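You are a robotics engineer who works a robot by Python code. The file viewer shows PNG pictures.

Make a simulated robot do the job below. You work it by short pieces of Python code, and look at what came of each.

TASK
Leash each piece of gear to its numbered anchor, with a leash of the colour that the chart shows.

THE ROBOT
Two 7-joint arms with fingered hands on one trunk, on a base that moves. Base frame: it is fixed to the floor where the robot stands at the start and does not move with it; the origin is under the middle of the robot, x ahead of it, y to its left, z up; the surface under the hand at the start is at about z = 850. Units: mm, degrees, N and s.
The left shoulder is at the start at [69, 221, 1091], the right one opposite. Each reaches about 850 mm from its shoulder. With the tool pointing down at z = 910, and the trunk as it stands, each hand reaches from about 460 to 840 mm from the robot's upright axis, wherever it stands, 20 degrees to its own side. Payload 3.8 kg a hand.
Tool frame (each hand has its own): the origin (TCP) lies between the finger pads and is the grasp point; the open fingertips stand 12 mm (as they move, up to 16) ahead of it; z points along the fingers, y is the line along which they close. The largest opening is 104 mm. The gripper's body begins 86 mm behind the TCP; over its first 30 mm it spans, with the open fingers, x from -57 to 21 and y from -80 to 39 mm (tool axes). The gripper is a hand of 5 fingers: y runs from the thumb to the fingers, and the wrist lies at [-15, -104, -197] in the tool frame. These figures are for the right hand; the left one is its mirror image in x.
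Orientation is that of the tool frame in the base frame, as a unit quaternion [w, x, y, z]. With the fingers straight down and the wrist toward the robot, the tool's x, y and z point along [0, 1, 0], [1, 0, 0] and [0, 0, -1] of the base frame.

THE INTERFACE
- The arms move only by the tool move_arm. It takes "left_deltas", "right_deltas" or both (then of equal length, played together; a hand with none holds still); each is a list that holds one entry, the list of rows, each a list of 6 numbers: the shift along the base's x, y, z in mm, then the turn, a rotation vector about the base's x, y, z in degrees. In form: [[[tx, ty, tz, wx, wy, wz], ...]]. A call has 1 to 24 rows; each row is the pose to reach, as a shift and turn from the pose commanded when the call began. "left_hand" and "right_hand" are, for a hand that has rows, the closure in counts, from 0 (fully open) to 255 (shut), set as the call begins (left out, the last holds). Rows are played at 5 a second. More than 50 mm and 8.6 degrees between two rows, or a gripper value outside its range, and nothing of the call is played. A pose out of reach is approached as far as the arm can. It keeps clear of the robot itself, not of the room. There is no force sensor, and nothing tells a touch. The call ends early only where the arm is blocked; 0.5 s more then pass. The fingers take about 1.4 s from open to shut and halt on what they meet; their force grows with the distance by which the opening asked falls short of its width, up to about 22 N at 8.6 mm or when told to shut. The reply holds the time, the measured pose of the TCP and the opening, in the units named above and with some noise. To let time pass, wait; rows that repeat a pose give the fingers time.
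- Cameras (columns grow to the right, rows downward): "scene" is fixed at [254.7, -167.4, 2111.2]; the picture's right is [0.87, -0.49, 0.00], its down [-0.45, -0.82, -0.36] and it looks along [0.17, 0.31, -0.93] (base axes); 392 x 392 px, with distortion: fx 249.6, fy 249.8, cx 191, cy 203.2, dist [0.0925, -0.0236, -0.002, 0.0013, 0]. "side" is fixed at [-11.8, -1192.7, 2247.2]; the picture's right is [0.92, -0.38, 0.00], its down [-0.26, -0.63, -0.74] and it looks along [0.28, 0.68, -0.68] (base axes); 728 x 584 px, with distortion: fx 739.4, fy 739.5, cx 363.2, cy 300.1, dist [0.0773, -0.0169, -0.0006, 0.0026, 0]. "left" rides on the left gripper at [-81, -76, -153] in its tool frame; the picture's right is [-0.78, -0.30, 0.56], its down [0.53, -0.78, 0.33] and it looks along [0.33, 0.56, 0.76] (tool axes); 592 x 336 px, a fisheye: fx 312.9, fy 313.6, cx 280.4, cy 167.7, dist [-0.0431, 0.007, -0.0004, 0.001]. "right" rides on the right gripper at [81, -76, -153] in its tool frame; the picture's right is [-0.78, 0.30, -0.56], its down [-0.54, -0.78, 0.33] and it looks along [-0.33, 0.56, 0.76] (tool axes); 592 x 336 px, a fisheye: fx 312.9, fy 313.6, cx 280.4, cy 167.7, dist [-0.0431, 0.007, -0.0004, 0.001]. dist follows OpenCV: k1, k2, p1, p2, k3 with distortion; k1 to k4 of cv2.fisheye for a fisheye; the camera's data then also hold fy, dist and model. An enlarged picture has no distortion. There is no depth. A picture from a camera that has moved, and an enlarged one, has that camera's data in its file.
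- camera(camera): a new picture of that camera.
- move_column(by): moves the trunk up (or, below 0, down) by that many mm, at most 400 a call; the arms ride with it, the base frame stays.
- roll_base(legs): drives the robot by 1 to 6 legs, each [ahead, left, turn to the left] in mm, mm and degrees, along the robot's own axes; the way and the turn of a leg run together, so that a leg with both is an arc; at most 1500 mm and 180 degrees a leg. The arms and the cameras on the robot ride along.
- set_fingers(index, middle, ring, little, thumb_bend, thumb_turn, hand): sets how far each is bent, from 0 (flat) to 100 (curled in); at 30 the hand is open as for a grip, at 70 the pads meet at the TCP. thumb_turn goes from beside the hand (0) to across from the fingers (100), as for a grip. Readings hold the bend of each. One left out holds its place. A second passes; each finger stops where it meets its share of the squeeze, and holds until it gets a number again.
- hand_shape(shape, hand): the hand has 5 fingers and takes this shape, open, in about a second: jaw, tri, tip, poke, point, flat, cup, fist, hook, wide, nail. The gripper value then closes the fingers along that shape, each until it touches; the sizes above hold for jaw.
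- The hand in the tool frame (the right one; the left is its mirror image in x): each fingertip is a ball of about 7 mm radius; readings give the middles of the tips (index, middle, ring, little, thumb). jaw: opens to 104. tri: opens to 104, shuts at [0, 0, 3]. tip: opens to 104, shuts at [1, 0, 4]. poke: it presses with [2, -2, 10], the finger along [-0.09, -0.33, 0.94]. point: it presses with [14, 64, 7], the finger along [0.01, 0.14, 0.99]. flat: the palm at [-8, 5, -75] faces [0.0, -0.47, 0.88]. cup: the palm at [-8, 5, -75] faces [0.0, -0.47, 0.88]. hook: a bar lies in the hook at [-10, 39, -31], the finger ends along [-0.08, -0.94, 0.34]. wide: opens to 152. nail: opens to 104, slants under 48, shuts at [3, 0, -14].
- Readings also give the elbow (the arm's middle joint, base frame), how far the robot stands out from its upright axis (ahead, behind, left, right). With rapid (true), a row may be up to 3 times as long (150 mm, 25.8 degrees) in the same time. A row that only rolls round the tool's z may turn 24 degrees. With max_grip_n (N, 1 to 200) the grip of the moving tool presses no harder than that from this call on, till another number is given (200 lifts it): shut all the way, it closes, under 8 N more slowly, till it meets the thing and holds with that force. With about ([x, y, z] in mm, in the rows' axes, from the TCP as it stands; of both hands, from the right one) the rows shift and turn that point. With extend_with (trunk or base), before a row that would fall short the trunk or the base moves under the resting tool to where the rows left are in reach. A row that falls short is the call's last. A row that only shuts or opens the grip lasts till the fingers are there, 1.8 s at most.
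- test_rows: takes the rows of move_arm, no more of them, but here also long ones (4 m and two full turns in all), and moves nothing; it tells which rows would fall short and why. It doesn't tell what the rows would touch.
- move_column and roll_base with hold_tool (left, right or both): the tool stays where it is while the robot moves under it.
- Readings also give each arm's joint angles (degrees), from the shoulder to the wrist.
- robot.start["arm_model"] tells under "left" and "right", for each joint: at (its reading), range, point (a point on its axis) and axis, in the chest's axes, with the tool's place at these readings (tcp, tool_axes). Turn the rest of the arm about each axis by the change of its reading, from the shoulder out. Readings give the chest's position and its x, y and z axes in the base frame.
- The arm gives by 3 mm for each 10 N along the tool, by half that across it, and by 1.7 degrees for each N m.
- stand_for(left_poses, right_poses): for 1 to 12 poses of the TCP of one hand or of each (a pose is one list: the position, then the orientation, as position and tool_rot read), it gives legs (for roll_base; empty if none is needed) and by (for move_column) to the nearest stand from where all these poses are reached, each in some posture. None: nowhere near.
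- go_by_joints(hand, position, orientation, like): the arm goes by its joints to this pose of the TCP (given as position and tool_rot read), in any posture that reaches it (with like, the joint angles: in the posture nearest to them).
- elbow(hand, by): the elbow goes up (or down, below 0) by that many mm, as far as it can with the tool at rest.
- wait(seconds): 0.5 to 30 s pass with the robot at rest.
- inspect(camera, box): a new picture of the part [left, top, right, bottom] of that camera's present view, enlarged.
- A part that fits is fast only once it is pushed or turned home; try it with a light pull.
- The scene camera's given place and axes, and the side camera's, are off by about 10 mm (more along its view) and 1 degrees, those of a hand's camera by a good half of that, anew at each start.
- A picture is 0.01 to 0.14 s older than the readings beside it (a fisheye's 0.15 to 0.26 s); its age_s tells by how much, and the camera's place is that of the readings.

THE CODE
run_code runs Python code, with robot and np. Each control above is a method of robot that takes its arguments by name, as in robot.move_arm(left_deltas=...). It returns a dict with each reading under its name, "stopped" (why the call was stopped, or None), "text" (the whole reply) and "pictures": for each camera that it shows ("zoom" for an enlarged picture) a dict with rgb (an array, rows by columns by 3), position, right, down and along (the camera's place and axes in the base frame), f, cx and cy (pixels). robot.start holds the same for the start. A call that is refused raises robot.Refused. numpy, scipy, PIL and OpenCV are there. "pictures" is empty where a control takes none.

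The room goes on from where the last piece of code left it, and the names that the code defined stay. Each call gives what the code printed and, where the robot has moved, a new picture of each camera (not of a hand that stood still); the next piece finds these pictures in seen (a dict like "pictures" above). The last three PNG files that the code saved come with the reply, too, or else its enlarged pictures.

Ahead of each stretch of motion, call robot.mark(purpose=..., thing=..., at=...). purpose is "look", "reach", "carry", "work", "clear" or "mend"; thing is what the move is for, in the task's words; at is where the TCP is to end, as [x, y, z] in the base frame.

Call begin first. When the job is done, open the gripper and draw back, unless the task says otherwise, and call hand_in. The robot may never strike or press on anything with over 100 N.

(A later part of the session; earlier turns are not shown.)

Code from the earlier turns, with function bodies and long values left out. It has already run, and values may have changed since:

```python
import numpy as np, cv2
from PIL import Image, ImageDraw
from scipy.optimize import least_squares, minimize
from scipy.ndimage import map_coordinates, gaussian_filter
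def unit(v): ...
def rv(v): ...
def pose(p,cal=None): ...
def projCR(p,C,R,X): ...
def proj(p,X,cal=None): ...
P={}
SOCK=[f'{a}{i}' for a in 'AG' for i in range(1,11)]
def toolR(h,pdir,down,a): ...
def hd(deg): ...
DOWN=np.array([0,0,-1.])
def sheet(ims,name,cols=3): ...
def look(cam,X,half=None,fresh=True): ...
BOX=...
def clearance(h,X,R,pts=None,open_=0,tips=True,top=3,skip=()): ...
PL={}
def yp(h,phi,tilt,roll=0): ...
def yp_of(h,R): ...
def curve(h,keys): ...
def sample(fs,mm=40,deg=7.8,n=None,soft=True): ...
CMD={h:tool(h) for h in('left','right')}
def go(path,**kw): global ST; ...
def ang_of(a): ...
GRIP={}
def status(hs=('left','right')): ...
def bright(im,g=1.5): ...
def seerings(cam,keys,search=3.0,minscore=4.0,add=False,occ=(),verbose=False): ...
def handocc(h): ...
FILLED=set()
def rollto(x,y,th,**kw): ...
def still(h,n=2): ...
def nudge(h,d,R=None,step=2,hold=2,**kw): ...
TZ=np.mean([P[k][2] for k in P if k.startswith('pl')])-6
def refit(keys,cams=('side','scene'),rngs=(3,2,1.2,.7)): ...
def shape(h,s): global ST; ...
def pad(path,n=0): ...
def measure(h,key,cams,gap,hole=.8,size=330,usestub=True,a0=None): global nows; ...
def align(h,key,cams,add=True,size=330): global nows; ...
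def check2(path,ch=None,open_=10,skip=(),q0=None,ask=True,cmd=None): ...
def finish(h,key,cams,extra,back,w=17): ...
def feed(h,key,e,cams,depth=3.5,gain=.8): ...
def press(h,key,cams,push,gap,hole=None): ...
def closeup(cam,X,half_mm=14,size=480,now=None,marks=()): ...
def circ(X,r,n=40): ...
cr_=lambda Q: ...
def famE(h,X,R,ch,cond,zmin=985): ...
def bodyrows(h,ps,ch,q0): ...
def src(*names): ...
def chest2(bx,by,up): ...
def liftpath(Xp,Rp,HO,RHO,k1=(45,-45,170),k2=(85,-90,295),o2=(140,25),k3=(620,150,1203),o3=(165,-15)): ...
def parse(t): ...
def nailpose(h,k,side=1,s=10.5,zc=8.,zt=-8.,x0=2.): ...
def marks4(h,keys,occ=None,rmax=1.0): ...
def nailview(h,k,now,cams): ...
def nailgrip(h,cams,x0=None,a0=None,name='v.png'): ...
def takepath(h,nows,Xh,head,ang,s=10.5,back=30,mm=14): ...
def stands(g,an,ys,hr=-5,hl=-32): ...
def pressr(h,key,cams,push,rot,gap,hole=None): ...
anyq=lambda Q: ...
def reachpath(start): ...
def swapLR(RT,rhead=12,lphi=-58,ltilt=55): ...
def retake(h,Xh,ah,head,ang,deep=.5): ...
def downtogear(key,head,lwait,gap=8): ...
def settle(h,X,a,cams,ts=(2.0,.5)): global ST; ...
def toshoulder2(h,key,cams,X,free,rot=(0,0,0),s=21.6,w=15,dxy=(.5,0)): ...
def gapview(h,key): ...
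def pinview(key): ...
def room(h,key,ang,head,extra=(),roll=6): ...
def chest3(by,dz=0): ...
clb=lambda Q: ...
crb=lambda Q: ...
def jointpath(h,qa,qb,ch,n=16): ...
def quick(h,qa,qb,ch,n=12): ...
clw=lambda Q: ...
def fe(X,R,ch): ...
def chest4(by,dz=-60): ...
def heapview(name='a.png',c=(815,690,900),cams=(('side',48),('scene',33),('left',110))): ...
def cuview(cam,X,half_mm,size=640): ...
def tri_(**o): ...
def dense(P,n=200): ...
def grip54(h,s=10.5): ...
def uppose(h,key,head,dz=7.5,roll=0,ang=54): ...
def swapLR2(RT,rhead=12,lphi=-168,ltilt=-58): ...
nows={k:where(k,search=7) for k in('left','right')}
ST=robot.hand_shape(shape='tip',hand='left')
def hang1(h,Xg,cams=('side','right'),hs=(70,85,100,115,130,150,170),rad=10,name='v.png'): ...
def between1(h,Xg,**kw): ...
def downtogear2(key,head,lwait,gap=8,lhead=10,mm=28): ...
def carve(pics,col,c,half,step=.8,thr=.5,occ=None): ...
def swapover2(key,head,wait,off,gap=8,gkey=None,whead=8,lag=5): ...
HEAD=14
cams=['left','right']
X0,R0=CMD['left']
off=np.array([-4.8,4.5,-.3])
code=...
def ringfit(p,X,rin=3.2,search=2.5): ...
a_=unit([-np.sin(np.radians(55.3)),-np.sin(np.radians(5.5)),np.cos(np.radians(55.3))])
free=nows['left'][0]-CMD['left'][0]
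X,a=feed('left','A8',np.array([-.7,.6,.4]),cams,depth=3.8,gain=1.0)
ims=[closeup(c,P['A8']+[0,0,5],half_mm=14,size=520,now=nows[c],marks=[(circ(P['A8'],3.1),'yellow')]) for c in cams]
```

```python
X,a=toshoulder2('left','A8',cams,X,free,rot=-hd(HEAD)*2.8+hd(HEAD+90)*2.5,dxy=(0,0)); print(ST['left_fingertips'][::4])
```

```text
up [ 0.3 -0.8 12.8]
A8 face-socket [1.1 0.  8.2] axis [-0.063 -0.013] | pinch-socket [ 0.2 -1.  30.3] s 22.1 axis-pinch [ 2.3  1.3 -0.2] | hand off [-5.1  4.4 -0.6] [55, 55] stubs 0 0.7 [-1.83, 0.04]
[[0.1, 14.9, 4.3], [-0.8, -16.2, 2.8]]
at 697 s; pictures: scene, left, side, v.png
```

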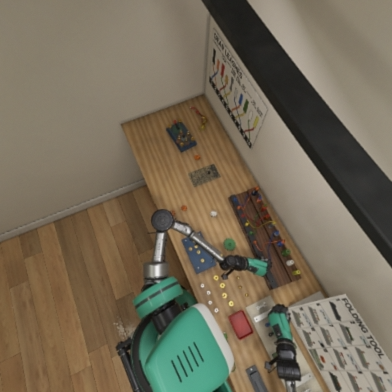

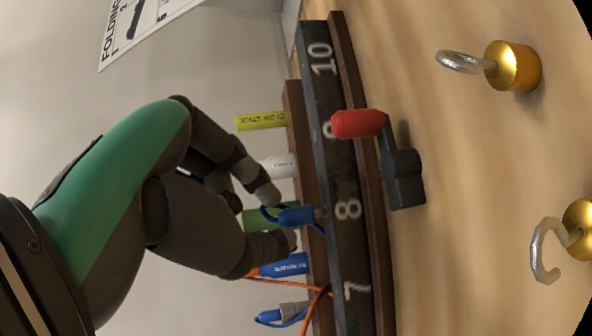

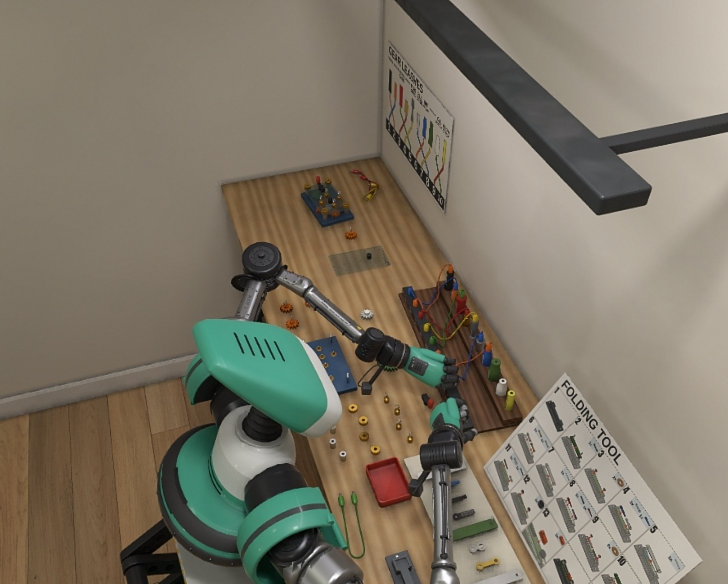

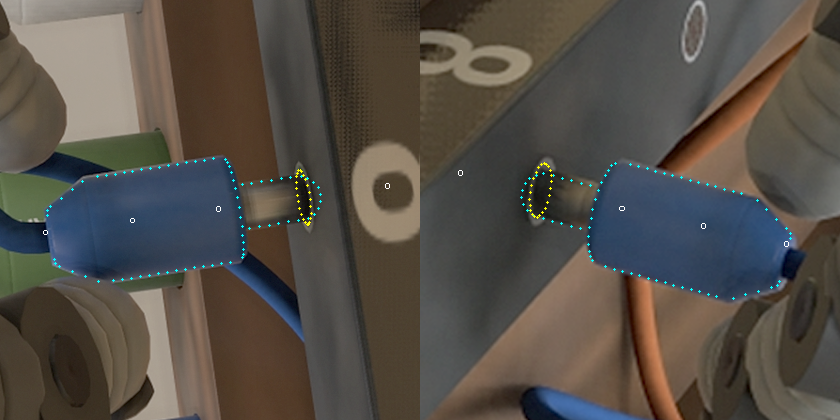

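```python
nudge('left',np.array([2.0,1.1,-.4]),hold=2)
X,a=measure('left','A8',cams,8.2,size=420,a0=a)
```

```text
A8 face-socket [ 1.2 -0.   8.2] axis [-0.056 -0.01 ] | pinch-socket [ 2.9  0.3 30. ] s 21.9 axis-pinch [-0.5 -0.1  0. ] | hand off [-4.5  4.5 -0.6] [55, 55] stubs 0 0.78 [-1.7, 0.05]
at 698 s; pictures: scene, side, v.png
```

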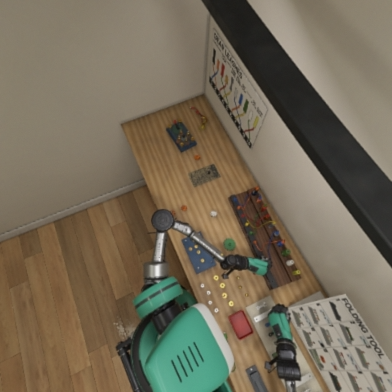

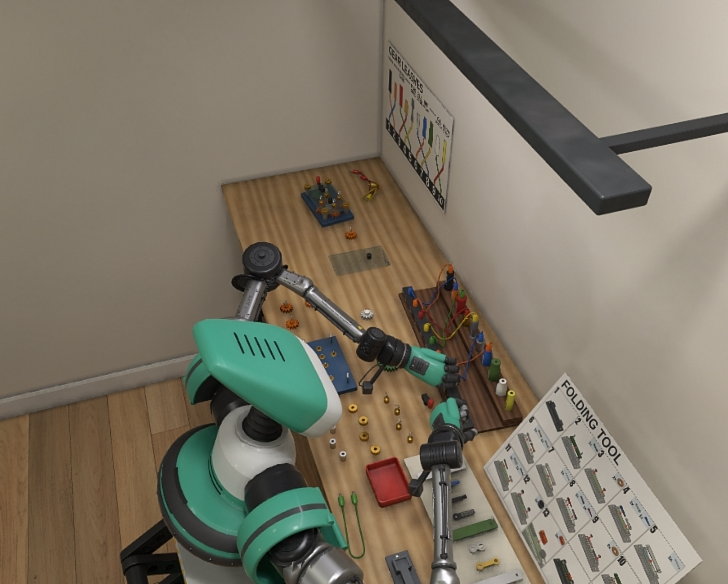

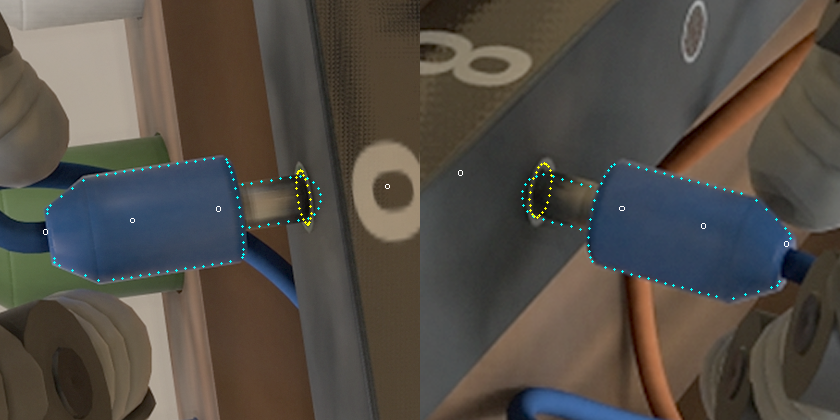

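```python
go({'left':still('left',1)},left_hand=255,max_grip_n=10); C0=CMD['left'][0].copy()
X,a=measure('left','A8',cams,8.2,size=420,a0=a); print(ST['left_fingertips'][::4],ST['left_grip_width'])
t=np.array(ST['left_fingertips'])[[0,4]]
if 16.5<t[0,1]-t[1,1]<21 and np.linalg.norm((X-22*a-measure.m)[:2])<1.5:
    d=-(X-22*a-P['A8']); X,a=pressr('left','A8',cams,(d[0]*.75,d[1]*.75+.4,-4.5),(0,0,0),7)
```

```text
A8 face-socket [ 1.7 -0.4  8.1] axis [-0.114  0.058] | pinch-socket [ 3.1  0.2 30.5] s 22.4 axis-pinch [ 1.1 -1.9 -0.2] | hand off [-4.3  4.5 -0. ] [48, 44] stubs 0 0.7 [-0.17, 0.05]
[[-1.0, 9.1, 5.2], [0.8, -8.3, 2.2]] 0.0
at 699 s; pictures: scene, left, side, v.png
```

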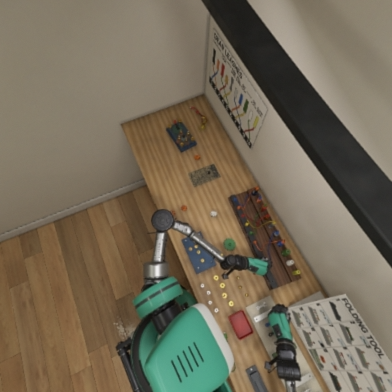

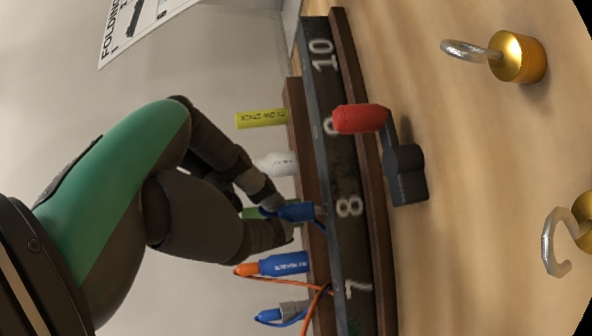

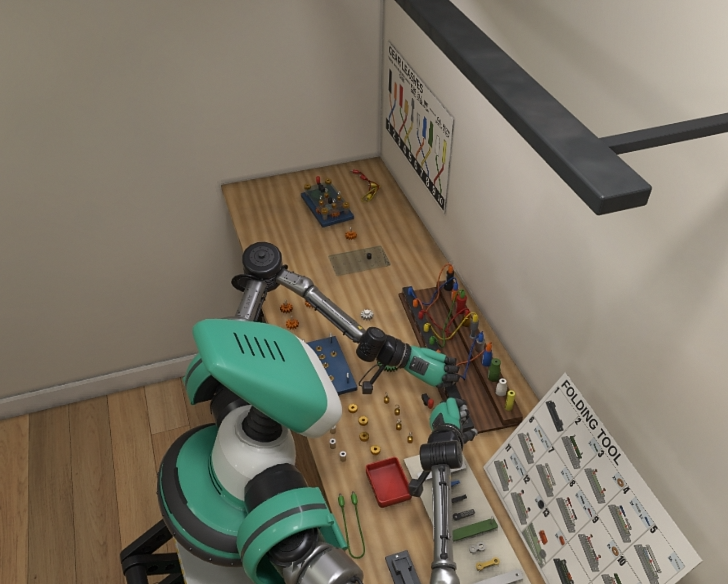

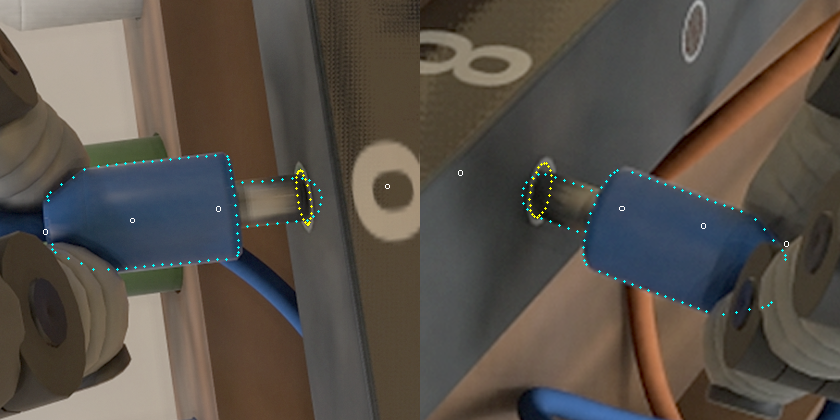

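```python
X,a=pressr('left','A8',cams,(-3.8,1.7,-1.8),(0,0,0),8)
```

```text
A8 face-socket [-0.7  0.4  5.4] axis [ 0.081 -0.068] | pinch-socket [-1.3  1.  29.4] s 23.9 axis-pinch [-1.4  1.  -0.2] | hand off [-4.9  3.6  0.6] [48, 43] stubs 0 0.6 [-1.96, 0.01]
[[-2.1, 6.3, 4.3], [4.4, -2.8, 1.5]] 0.0 [-3.8  1.7 -1.8]
at 700 s; pictures: scene, left, side, v.png
```

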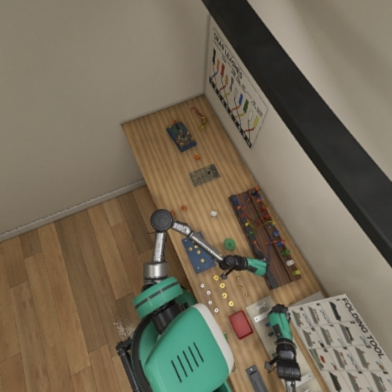

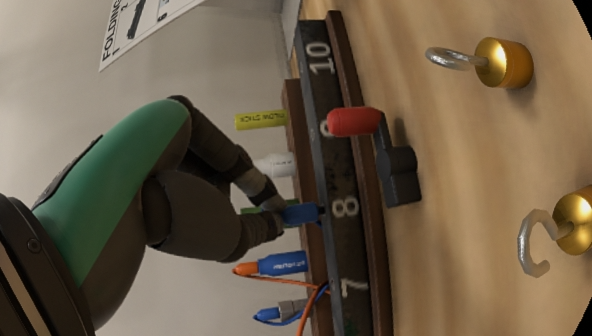

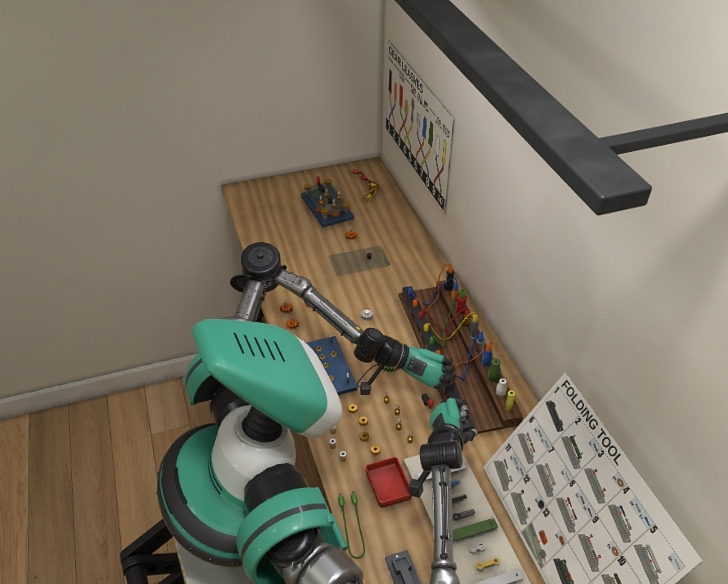

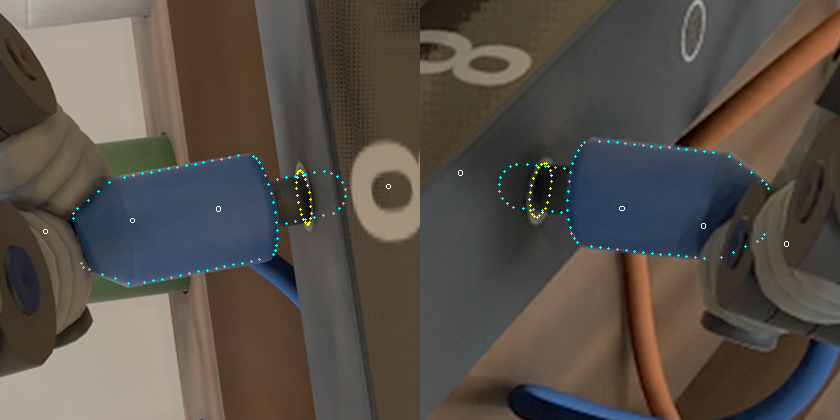

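```python
T,R=nows['left']; print('tips',(T+np.array(ST['left_fingertips'])[[0,4]]@R.T-P['A8']).round(1),'top',(X-21*a-P['A8']).round(1))
ims=[closeup(c,P['A8']+[0,0,22],half_mm=26,size=560,now=nows.get(c)) for c in ('left','right','scene')]; sheet(ims,'a.png',3)
```

```text
tips [[ 0.1 -4.7 27.9]
 [-1.5  5.3 33.4]] top [-2.4  1.8 26.3]
at 700 s; pictures: a.png
```

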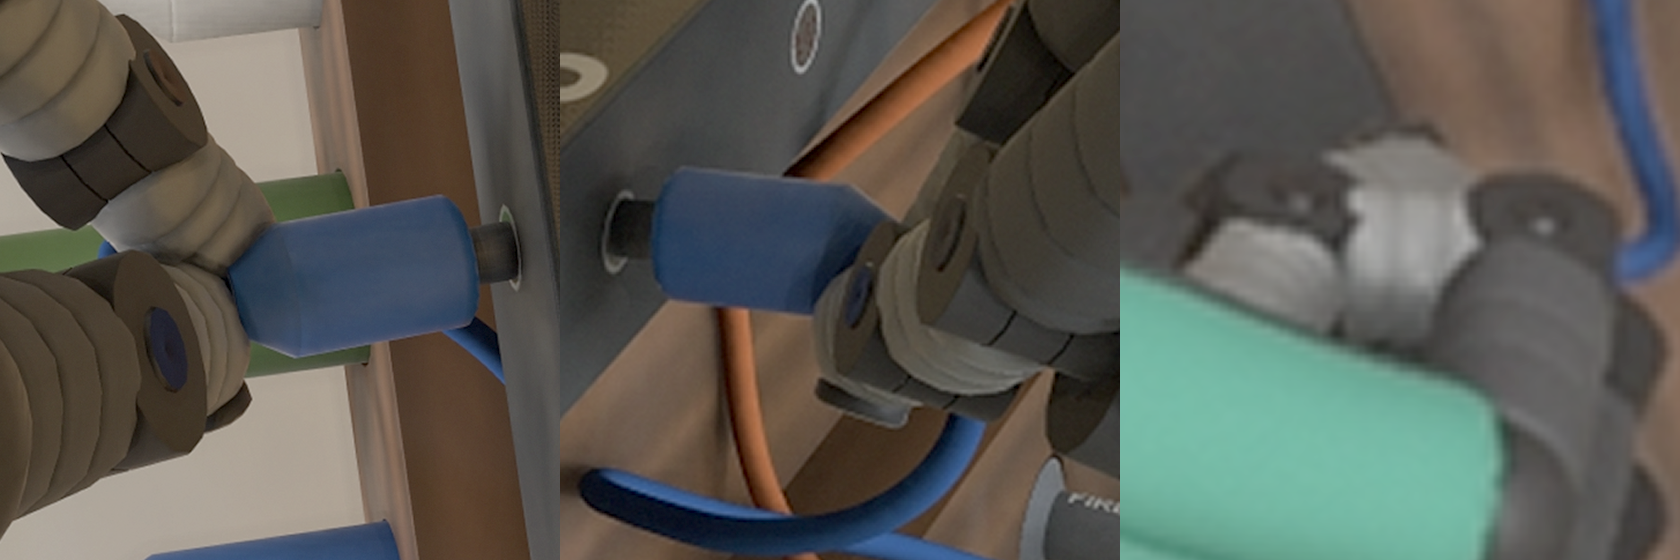

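```python
robot.mark(purpose='mend',thing='blue leash plug in anchor 8',at=(P['A8']+[0,0,26]).round(1).tolist())
X,a=toshoulder2('left','A8',cams,X,np.array([-4.7,4.2,-.4]),s=20.6,dxy=(-.3,.6),w=15); print(ST['left_fingertips'][::4])
```

```text
up [ 0.8 -1.  -3.2]
A8 face-socket [-0.9  0.1  5.5] axis [ 0.097 -0.024] | pinch-socket [-0.1  0.6 26.1] s 20.4 axis-pinch [-2.7 -0.1 -0.3] | hand off [-4.5  4.2 -0.3] [54, 55] stubs 0 0.78 [-2.37, 0.02]
[[-0.1, 13.8, 4.1], [-0.2, -15.9, 2.4]]
at 703 s; pictures: scene, left, side, v.png
```

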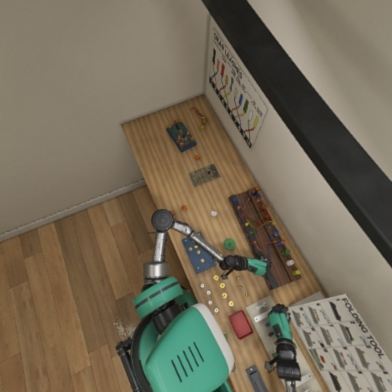

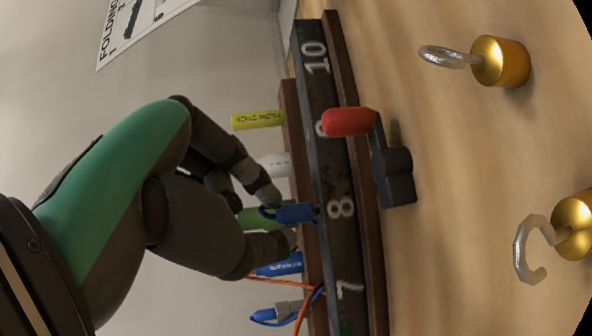

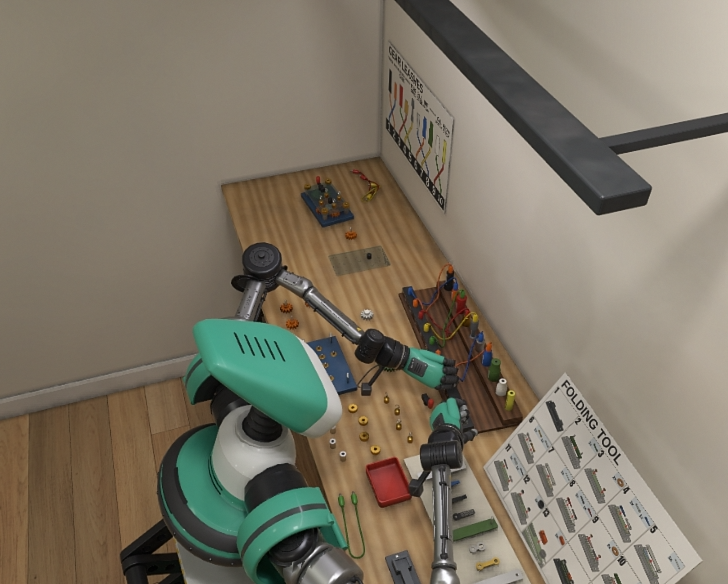

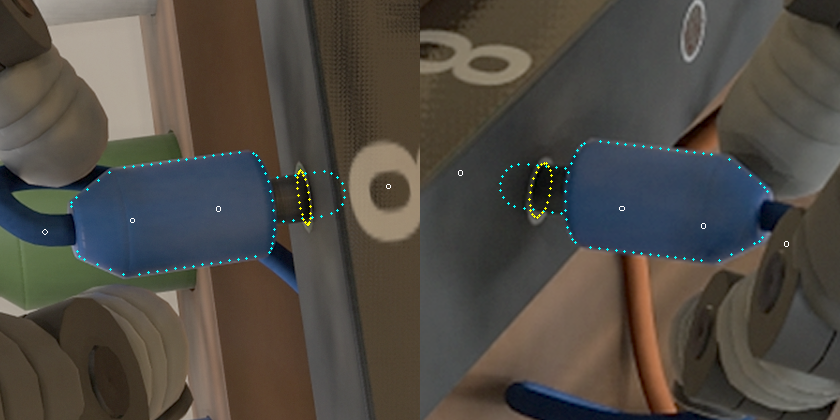

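```python
nudge('left',np.array([-2.5,-.2,0]),hold=2)
X,a=measure('left','A8',cams,5.5,size=420,a0=a)
if np.linalg.norm((X-20.5*a-measure.m)[:2])<1.2:
    go({'left':still('left',1)},left_hand=255,max_grip_n=10); C0=CMD['left'][0].copy()
    X,a=measure('left','A8',cams,5.5,size=420,a0=a); print(ST['left_fingertips'][::4],ST['left_grip_width'])
```

```text
A8 face-socket [-0.8  0.1  5.5] axis [ 0.1   -0.033] | pinch-socket [-2.7  0.5 26.3] s 20.8 axis-pinch [-0.2  0.2 -0. ] | hand off [-4.6  4.3 -0.1] [55, 53] stubs 0 0.76 [-2.63, 0.03]
A8 face-socket [-0.8 -0.1  5.4] axis [0.068 0.01 ] | pinch-socket [-3.  -0.6 26.8] s 21.5 axis-pinch [0.8 0.3 0.1] | hand off [-4.9  3.2  0.4] [46, 41] stubs 0 0.63 [-1.89, -0.0]
[[-1.1, 8.1, 4.3], [1.2, -9.9, 3.3]] 0.4
at 705 s; pictures: scene, left, side, v.png
```

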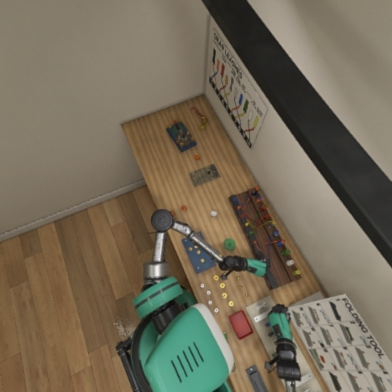

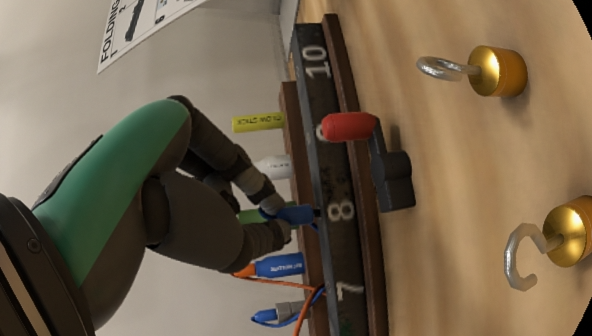

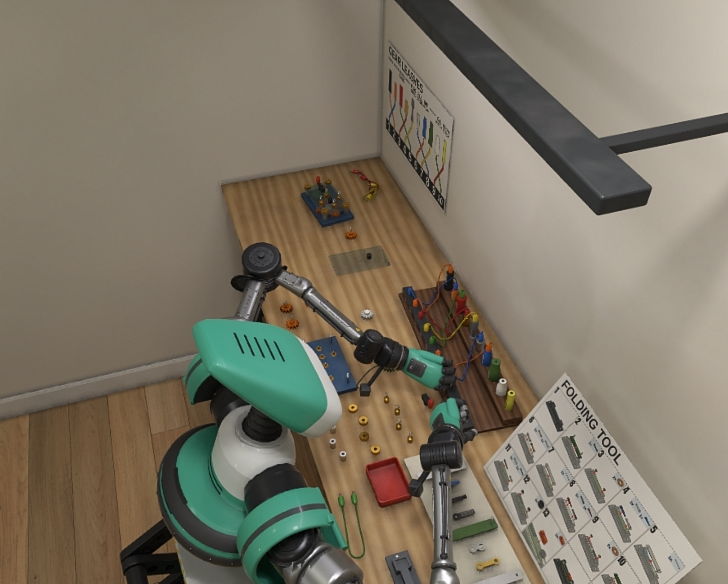

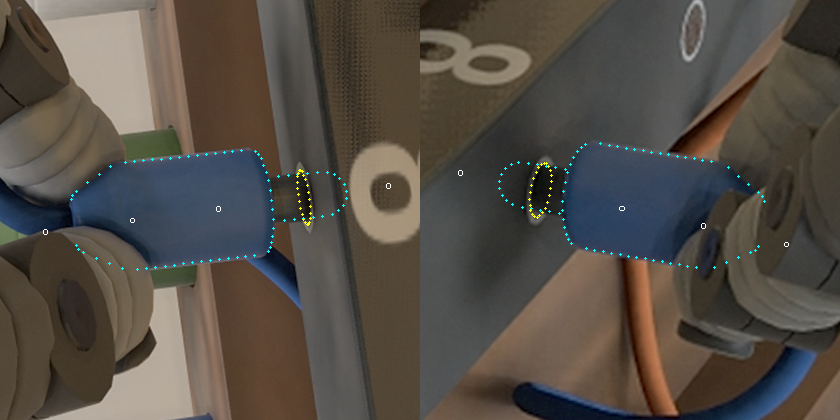

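```python
X,a=pressr('left','A8',cams,(1.8,.7,-6),(0,0,0),3.5)
```

```text
A8 face-socket [-0.  -0.1  4.1] axis [0.02  0.024] | pinch-socket [-1.8 -0.4 24.5] s 20.4 axis-pinch [ 1.4 -0.1  0. ] | hand off [-5.5  2.7  4.1] [45, 38] stubs 0 0.68 [-1.46, -0.0]
[[-1.1, 8.1, 4.3], [2.3, -8.8, 3.2]] 0.3 [ 1.8  0.7 -6. ]
at 706 s; pictures: scene, side, v.png
```

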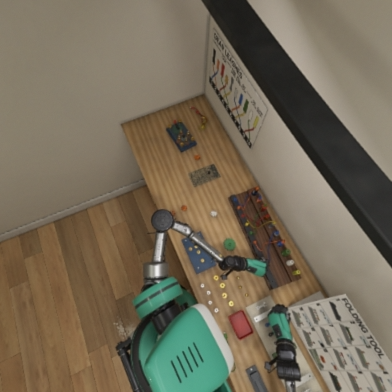

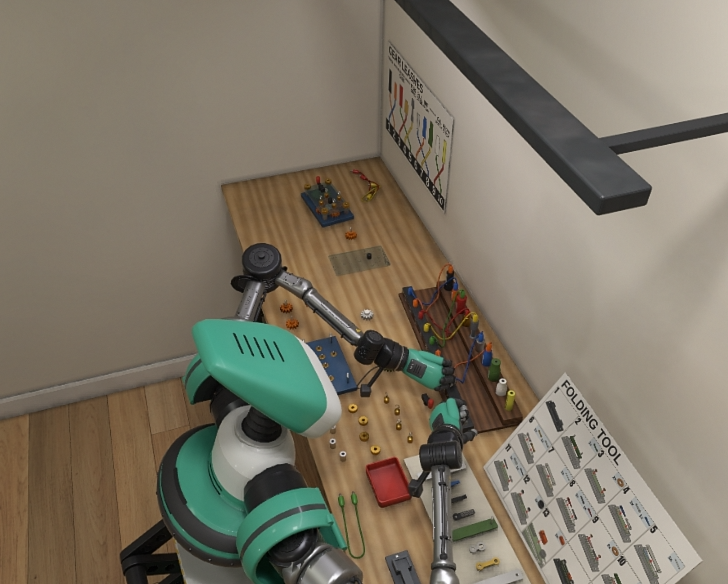

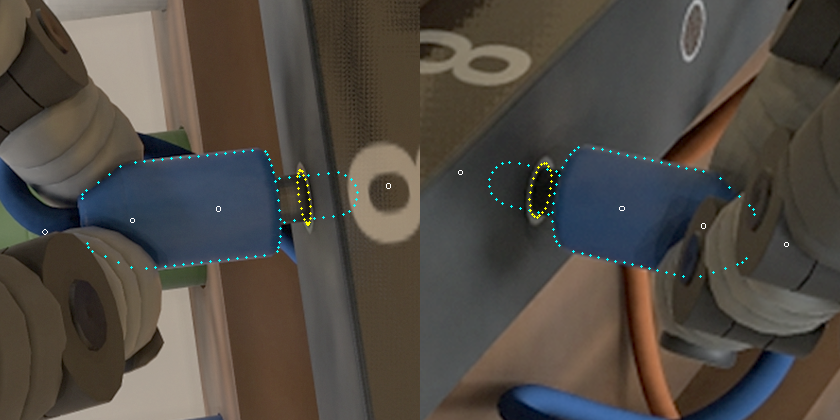

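```python
X,a=pressr('left','A8',cams,(.6,1.0,-5.5),(0,0,0),1)
```

```text
A8 face-socket [ 0.2 -0.  -0.2] axis [-0.009  0.013] | pinch-socket [-1.2 -0.  20.2] s 20.4 axis-pinch [ 1.5 -0.3 -0. ] | hand off [-5.5  2.1  5.2] [38, 41] stubs 0 0.81 [-1.62, -0.02]
[[-1.1, 8.1, 4.3], [1.4, -8.6, 1.9]] 0.3 [  2.4   1.7 -11.5]
at 707 s; pictures: scene, left, side, v.png
```

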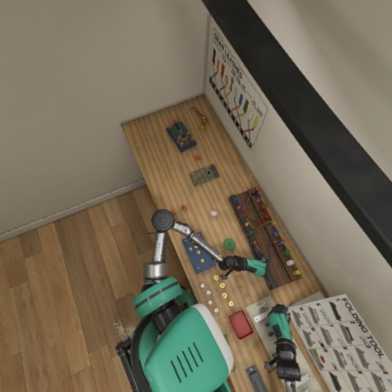

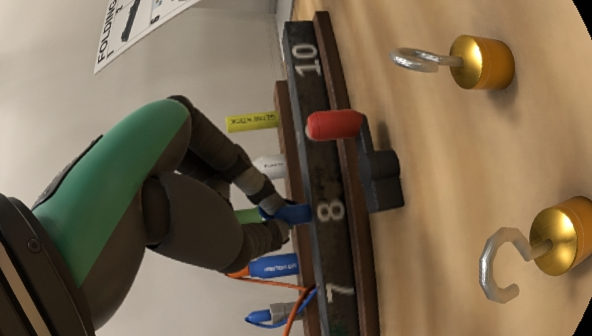

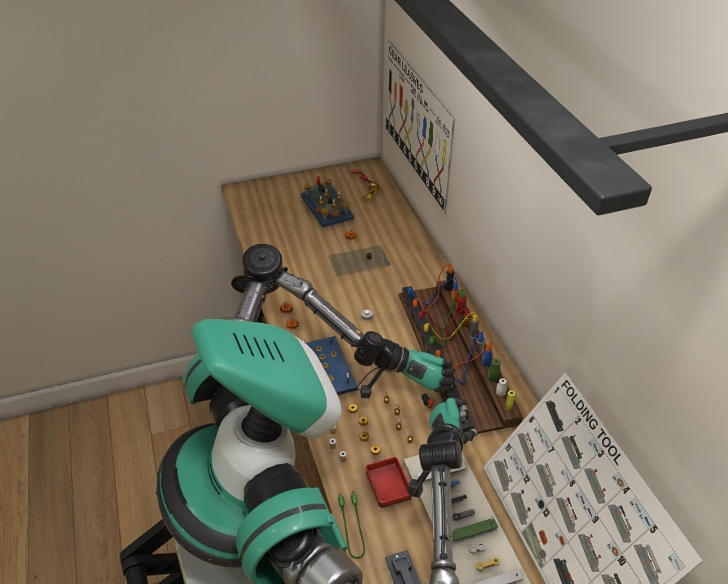

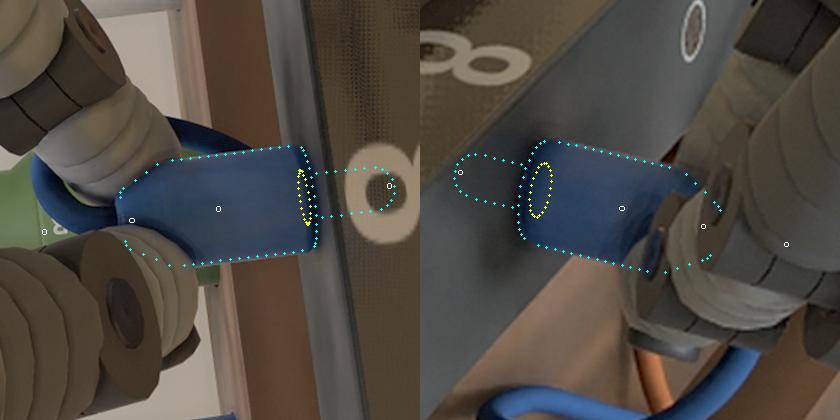

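```python
X,a=finish('left','A8',cams,1.0,(-.3,-1.5,5.8),w=17)
ims=[closeup(c,P['A8']+[0,0,4],half_mm=16,size=520,now=nows[c],marks=[(circ(P['A8'],6),'yellow')]) for c in cams]; sheet(ims,'a.png',2)
refit(['N2a','N2b']); print({k:(PL[k][0].round(1),ang_of(PL[k][1])) for k in PL if k[0]=='N'})
```

```text
A8 face-socket [ 0.1 -0.1  0.4] axis [-0.011 -0.02 ] | pinch-socket [-0.6  1.2 21.4] s 21.0 axis-pinch [ 0.9 -0.9  0. ] | hand off [-4.6  4.8  0.7] [55, 49] stubs 0 0.77 [-0.57, -0.06]
N2a [ 318.2 -361.9  854.9] 77.4 [59, 49] 0.47
N2b [ 291.  -355.9  854.9] 77.2 [61, 0] 0.51
{'N2a': (array([ 318.2, -361.9,  854.9]), 77.4), 'N2b': (array([ 291. , -355.9,  854.9]), 77.2), 'N1a': (array([508.2, 339. , 855.2]), 131.7), 'N1b': (array([498.3, 268.4, 854.8]), 136.6)}
at 710 s; pictures: scene, left, side, v.png, a.png
```

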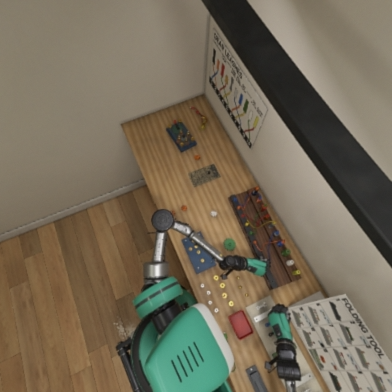

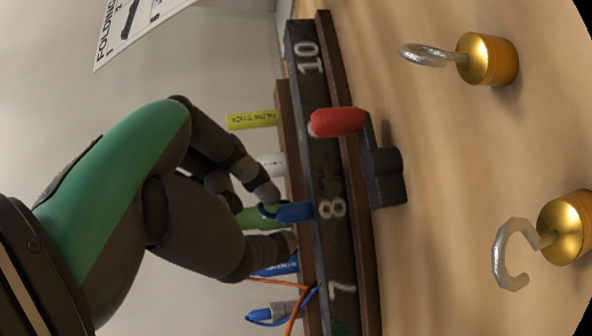

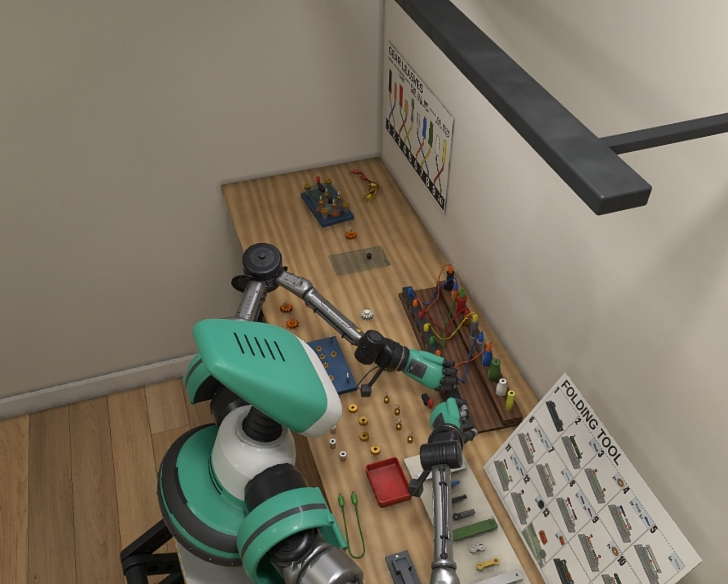

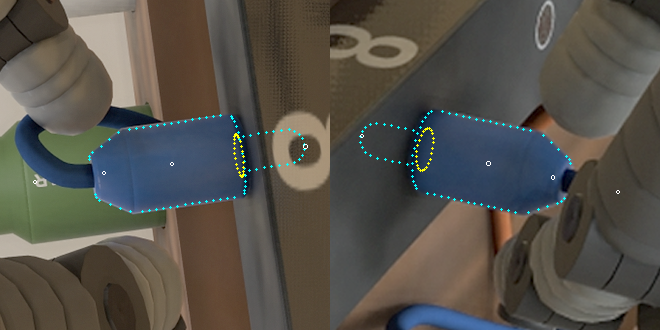

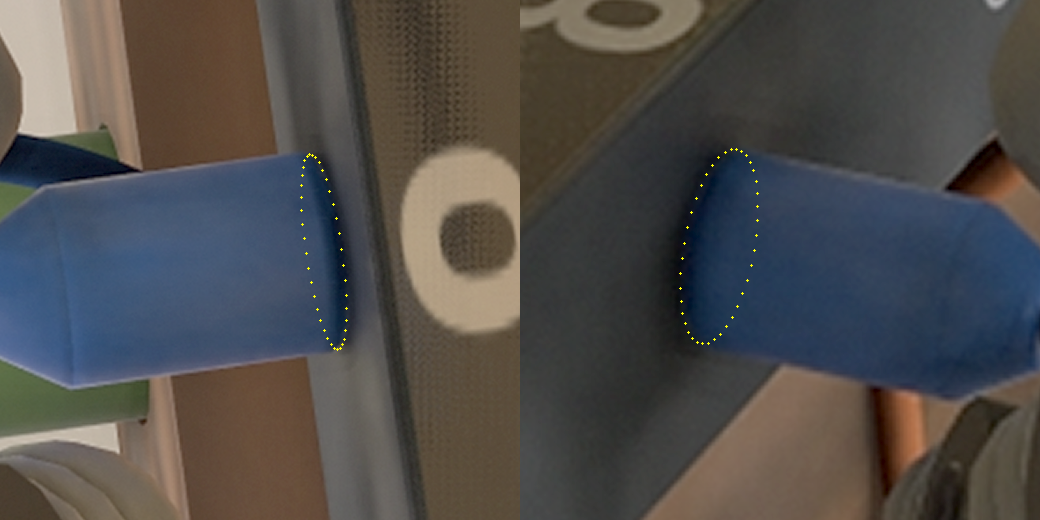

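```python
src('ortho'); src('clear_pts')
p=look('side',np.array([330,-400,850.]),half=75); p2=look('scene',np.array([330,-400,850.]),half=45)
def top(p,c,half=150,n=750,z=TZ):
    g=np.linspace(-half,half,n); Y,Xx=np.meshgrid(-g,-g); G=np.stack([Xx+c[0],Y+c[1],0*Y+z],-1); uv=proj(p,G.reshape(-1,3)).reshape(n,n,2).astype('float32')
    im=bright(Image.fromarray(cv2.remap(p['rgb'],uv[...,0],uv[...,1],cv2.INTER_CUBIC))); d=ImageDraw.Draw(im)
    for x in range(int(c[0]-half)//50*50,int(c[0]+half)+1,50):
        v=(c[0]+half-x)/(2*half)*n; d.line([0,v,12,v],fill='white'); d.text((14,v-5),str(x),fill='white')
        for y in range(int(c[1]-half)//50*50,int(c[1]+half)+1,50):
            u=(c[1]+half-y)/(2*half)*n; d.ellipse([u-1,v-1,u+1,v+1],fill='white'); d.text((u-10,2),str(y),fill='white')
    return im
sheet([top(p,(330,-400),z=TZ+3),top(p2,(330,-400),z=TZ+3)],'a.png',2)
```

```text
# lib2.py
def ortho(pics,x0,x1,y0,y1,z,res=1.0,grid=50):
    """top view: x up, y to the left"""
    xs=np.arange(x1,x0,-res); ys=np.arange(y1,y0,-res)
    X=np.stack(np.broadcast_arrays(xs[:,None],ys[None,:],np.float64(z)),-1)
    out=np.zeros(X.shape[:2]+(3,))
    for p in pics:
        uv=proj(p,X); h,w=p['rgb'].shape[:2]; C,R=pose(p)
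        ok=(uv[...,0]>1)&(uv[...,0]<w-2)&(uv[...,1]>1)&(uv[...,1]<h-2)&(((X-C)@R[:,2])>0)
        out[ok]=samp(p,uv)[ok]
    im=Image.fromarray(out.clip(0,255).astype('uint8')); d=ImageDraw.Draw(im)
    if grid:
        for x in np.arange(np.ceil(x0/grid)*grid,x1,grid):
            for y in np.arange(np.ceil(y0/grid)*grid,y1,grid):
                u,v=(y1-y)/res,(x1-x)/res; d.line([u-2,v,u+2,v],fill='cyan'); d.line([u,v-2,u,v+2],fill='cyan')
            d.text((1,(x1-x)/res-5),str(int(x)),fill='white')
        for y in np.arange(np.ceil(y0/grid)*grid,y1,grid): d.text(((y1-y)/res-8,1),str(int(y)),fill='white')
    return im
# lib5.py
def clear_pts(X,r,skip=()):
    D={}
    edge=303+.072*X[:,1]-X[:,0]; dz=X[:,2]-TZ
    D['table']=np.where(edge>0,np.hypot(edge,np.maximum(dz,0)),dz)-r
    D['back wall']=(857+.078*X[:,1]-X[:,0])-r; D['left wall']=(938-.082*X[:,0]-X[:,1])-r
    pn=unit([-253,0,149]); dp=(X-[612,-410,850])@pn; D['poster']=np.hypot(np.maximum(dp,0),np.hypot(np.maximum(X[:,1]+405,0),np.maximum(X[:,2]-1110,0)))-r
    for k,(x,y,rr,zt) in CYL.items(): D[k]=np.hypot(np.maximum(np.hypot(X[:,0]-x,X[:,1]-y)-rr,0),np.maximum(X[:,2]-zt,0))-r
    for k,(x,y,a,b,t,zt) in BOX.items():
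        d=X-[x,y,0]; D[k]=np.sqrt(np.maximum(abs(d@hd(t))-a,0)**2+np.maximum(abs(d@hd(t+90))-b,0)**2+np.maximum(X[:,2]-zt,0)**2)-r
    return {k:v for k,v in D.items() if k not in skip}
at 710 s; pictures: a.png
```

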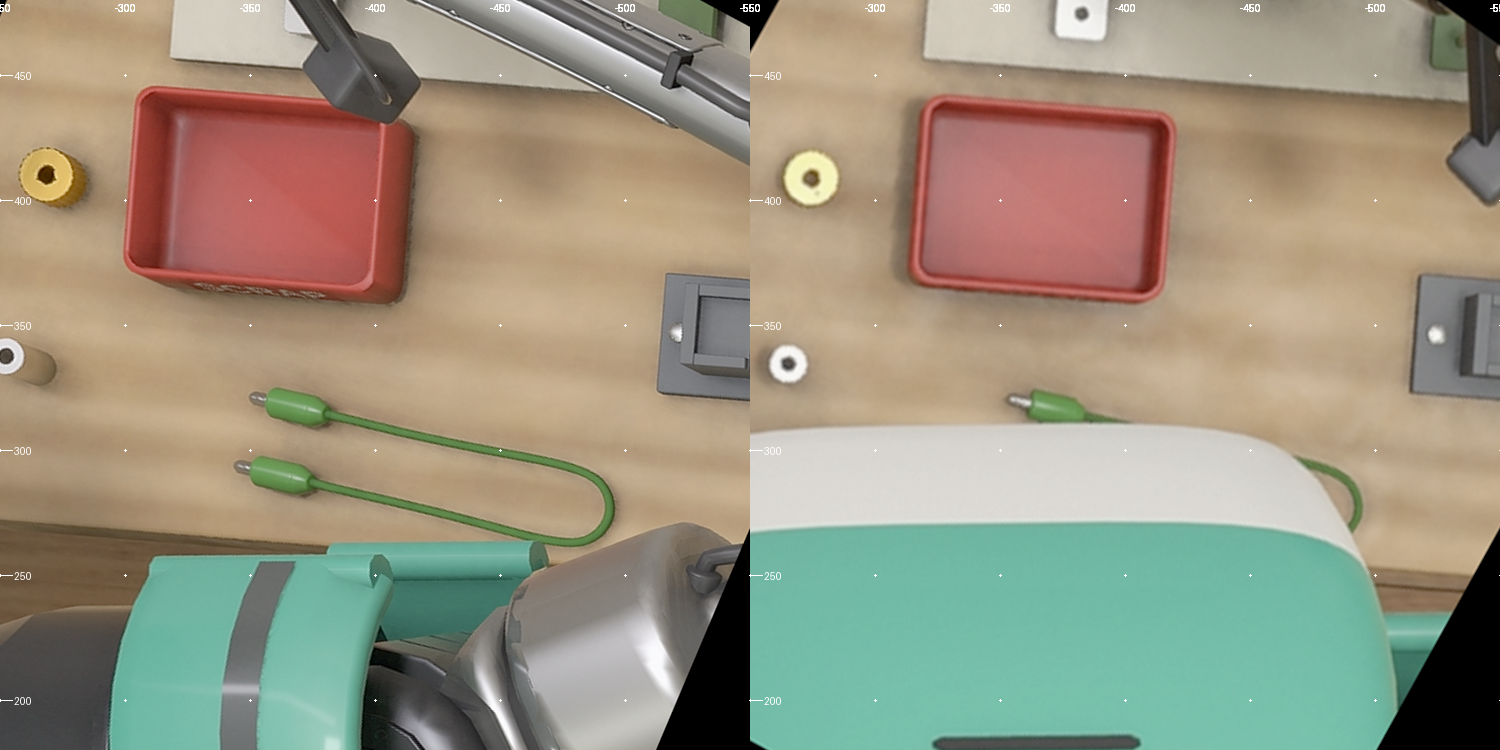

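```python
print(BOX)
Xn,Rn=nailpose('right','N2b',1,zc=7.5,zt=-14.6,x0=2.8,s=9.5); print(Xn.round(1))
def chestxy(bx,by):
    c,R=chest4(by); return c+[bx-(71+.072*by),0,0],R
for by in(-300,-360,-420):
    for bx in(-120,-170,-220,-270):
        c=chestxy(bx,by); o=[]
        for X,R in((Xn,Rn),(Xn+[10,0,200],yp('right',100,-10)),(Xn+[60,10,385],yp('right',160,-40))):
            r=famE('right',X,R,c,cr_,zmin=900); o.append(r if r is None or r=='body' else (r[0],r[1],r[3]))
        print(bx,by,*o)
for by in(-380,-420,-450):
    c4=chest4(by); print(by,'G9',[famE('right',*uppose('right','G9',hh,z,r),c4,cr_)[:3] for hh,z,r in((-2,30,0),(-2,15,6))],'A10',[fe(*uppose('left','A10',14,z,r),c4) for z,r in((18,0),(12,6))])
for hh in(-10,-2,6): print(hh,room('right','G9',54,hh))
print(room('left','A10',54,14))
```

```text
{'bar': (np.float64(661.5283587646604), np.float64(-70.51865194253507), 14, 250, np.float64(-9.270985634113392), 879.6), 'shelf': (np.float64(770.0914755276252), np.float64(-88.2400985813605), 24, 250, np.float64(-9.270985634113392), 880), 'board': (np.float64(716.7968545712607), np.float64(-79.54047932230074), 80, 252, np.float64(-9.270985634113392), 858), 'mech': (647, 650, 56, 95, 0, 928), 'blueplate': (388, 3, 52, 95, -4, 864), 'tray': (399, -371, 41, 52, -4, 874), 'mat': (505, -560, 66, 240, -4, 868), 'base': (340, -590, 25, 75, -4, 875), 'glass': (636, 357, 83, 46, -5, 854)}
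[ 288.2 -367.9  841.8]
-120 -300 (3, [131, 38, -105, 141, 68, -91, 116], 87) body body
-170 -300 (11, [144, 34, -119, 133, 71, -77, 112], 111) (23, [146, 39, -90, 117, 90, -92, 64], 41) (27, [143, 34, -69, 93, 93, -86, -17], 26)
-220 -300 (21, [145, 30, -124, 123, 73, -70, 107], 123) (24, [146, 36, -94, 108, 88, -88, 58], 88) (30, [140, 30, -69, 83, 90, -84, -23], 74)
-270 -300 (31, [128, 34, -109, 113, 65, -78, 95], 172) (28, [140, 32, -93, 98, 84, -87, 52], 121) (33, [137, 25, -68, 72, 86, -82, -31], 113)
-120 -360 (11, [127, 25, -101, 133, 70, -95, 120], 79) body body
-170 -360 (19, [127, 26, -103, 125, 68, -90, 113], 125) (22, [145, 27, -89, 110, 90, -93, 69], 41) (27, [143, 24, -68, 88, 88, -86, -13], 26)
-220 -360 (28, [137, 22, -114, 116, 73, -77, 109], 118) (25, [145, 25, -94, 101, 88, -88, 62], 76) (30, [140, 21, -68, 78, 86, -84, -20], 69)
-270 -360 (36, [129, 22, -109, 106, 69, -79, 100], 152) (28, [140, 22, -93, 91, 85, -87, 56], 103) (32, [138, 15, -68, 66, 84, -81, -28], 94)
-120 -420 (21, [140, 9, -108, 123, 80, -84, 126], 67) body body
-170 -420 (29, [132, 12, -106, 115, 74, -86, 117], 104) (23, [146, 16, -89, 101, 90, -92, 72], 41) (27, [141, 13, -65, 81, 82, -88, -10], 26)
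-220 -420 (34, [134, 11, -111, 107, 75, -79, 110], 104) (25, [145, 14, -94, 93, 89, -88, 65], 63) (30, [139, 10, -66, 71, 80, -85, -18], 62)
-270 -420 (34, [126, 11, -106, 97, 70, -81, 101], 126) (28, [141, 11, -94, 82, 86, -87, 58], 82) (28, [140, 5, -69, 57, 82, -80, -26], 58)
-380 G9 [(36, [113, 13, -89, 79, 60, -40, -25], [427, -639, 1055]), (39, [111, 16, -90, 82, 53, -34, -17], [426, -652, 1043])] A10 [(15, [-42, 125, 58, 129, 37, -39, 12]), (13, [-32, 128, 44, 131, 20, -32, 35])]
-420 G9 [(28, [113, 5, -88, 71, 59, -40, -25], [427, -638, 1054]), (31, [111, 8, -90, 75, 53, -34, -16], [428, -653, 1042])] A10 [(14, [-49, 115, 66, 130, 43, -37, -2]), (13, [-49, 112, 63, 131, 33, -31, 7])]
-450 G9 [(22, [116, -1, -92, 64, 62, -38, -25], [422, -636, 1063]), (25, [111, 2, -90, 68, 54, -34, -17], [425, -652, 1042])] A10 [(14, [-10, 131, 20, 130, 18, -19, 39]), (14, [-43, 108, 56, 130, 38, -27, 1])]
-10 [(8.8, 'G8n', 'indexDIP'), (7.2, 'G8n', 'indexDIP'), (12.9, 'G8n', 'indexDIP'), (11.8, 'G8n', 'indexDIP')]
-2 [(11.8, 'G8n', 'indexDIP'), (10.4, 'G8n', 'indexDIP'), (13.8, 'G10', 'thumbIP'), (12.6, 'G10', 'thumbIP')]
6 [(11.4, 'G10', 'thumbIP'), (10.3, 'G10', 'thumbIP'), (11.7, 'G10', 'thumbIP'), (10.7, 'G10', 'thumbIP')]
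[(31.8, 'board', 'indextip'), (31.8, 'board', 'indextip'), (35.0, 'board', 'thumbtip'), (35.5, 'board', 'thumbtip')]
at 710 s; pictures: none, as the robot has not moved
```

```python
L0,Rl0=CMD['left']; Rw=toolR('left',DOWN,hd(8),54); Lw=np.array([605,0,1010.])
p=pad(sample({'left':curve('left',[(0,L0,Rl0,-165),(.12,L0+[-5,0,16],Rl0),(.36,L0+[-22,8,62],Rl0),(1,Lw,Rw)])},mm=32),0); check2(p,open_=4,skip=('pA8',))
robot.mark(purpose='clear',thing='blue leash plug',at=Lw.tolist())
if go(p):
    COL='green'
    robot.mark(purpose='reach',thing='green leash',at=[288,-368,842])
    rollto(-230,-388,0); shape('right','nail')
status(); refit(['N2a','N2b'])
```

```text
left 10 rows; margin 11 at 3 err 0.0 step 15 end q [-18, 88, 57, 121, 105, -48, -72] elbow [162.0, 214.0, 1023.0] clear ((34.3, 'bar', 'thumbIP'), 0) body 129
between arms ((109.6, 'indexMCP', 'indexPIP'), 1)
robot: every row is in reach
base [-241.2, -391.5, 0.6] stopped None
left cmd [ 309.6  -89.5 1010. ] read off [-0.8  0.3 -0.4] [-0.   0.3 -0.1] cam off [-1.1  1.6  1. ] [-0.1 -0.1 -0.2] w 17.3 q [-15, 87, 56, 122, 105, -49, -71] elbow [-131, 126, 1018]
right cmd [ 278.  -474.6  990. ] read off [-0.3 -2.7  3.4] [-0.6 -0.  -0.7] cam off [ 0.4 -2.6  4.7] [-0.6  0.  -0.7] w 102.4 q [124, 71, -86, 133, 88, -41, -45] elbow [-26, -877, 1055]
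N2a [ 318.2 -361.9  855. ] 77.3 [23, 58] 0.37
N2b [ 291.1 -356.6  854.4] 76.3 [9, 62] 0.67
at 715 s; pictures: scene, right, left, side, 5565_zoom.png, 5567_zoom.png, 5569_zoom.png
```

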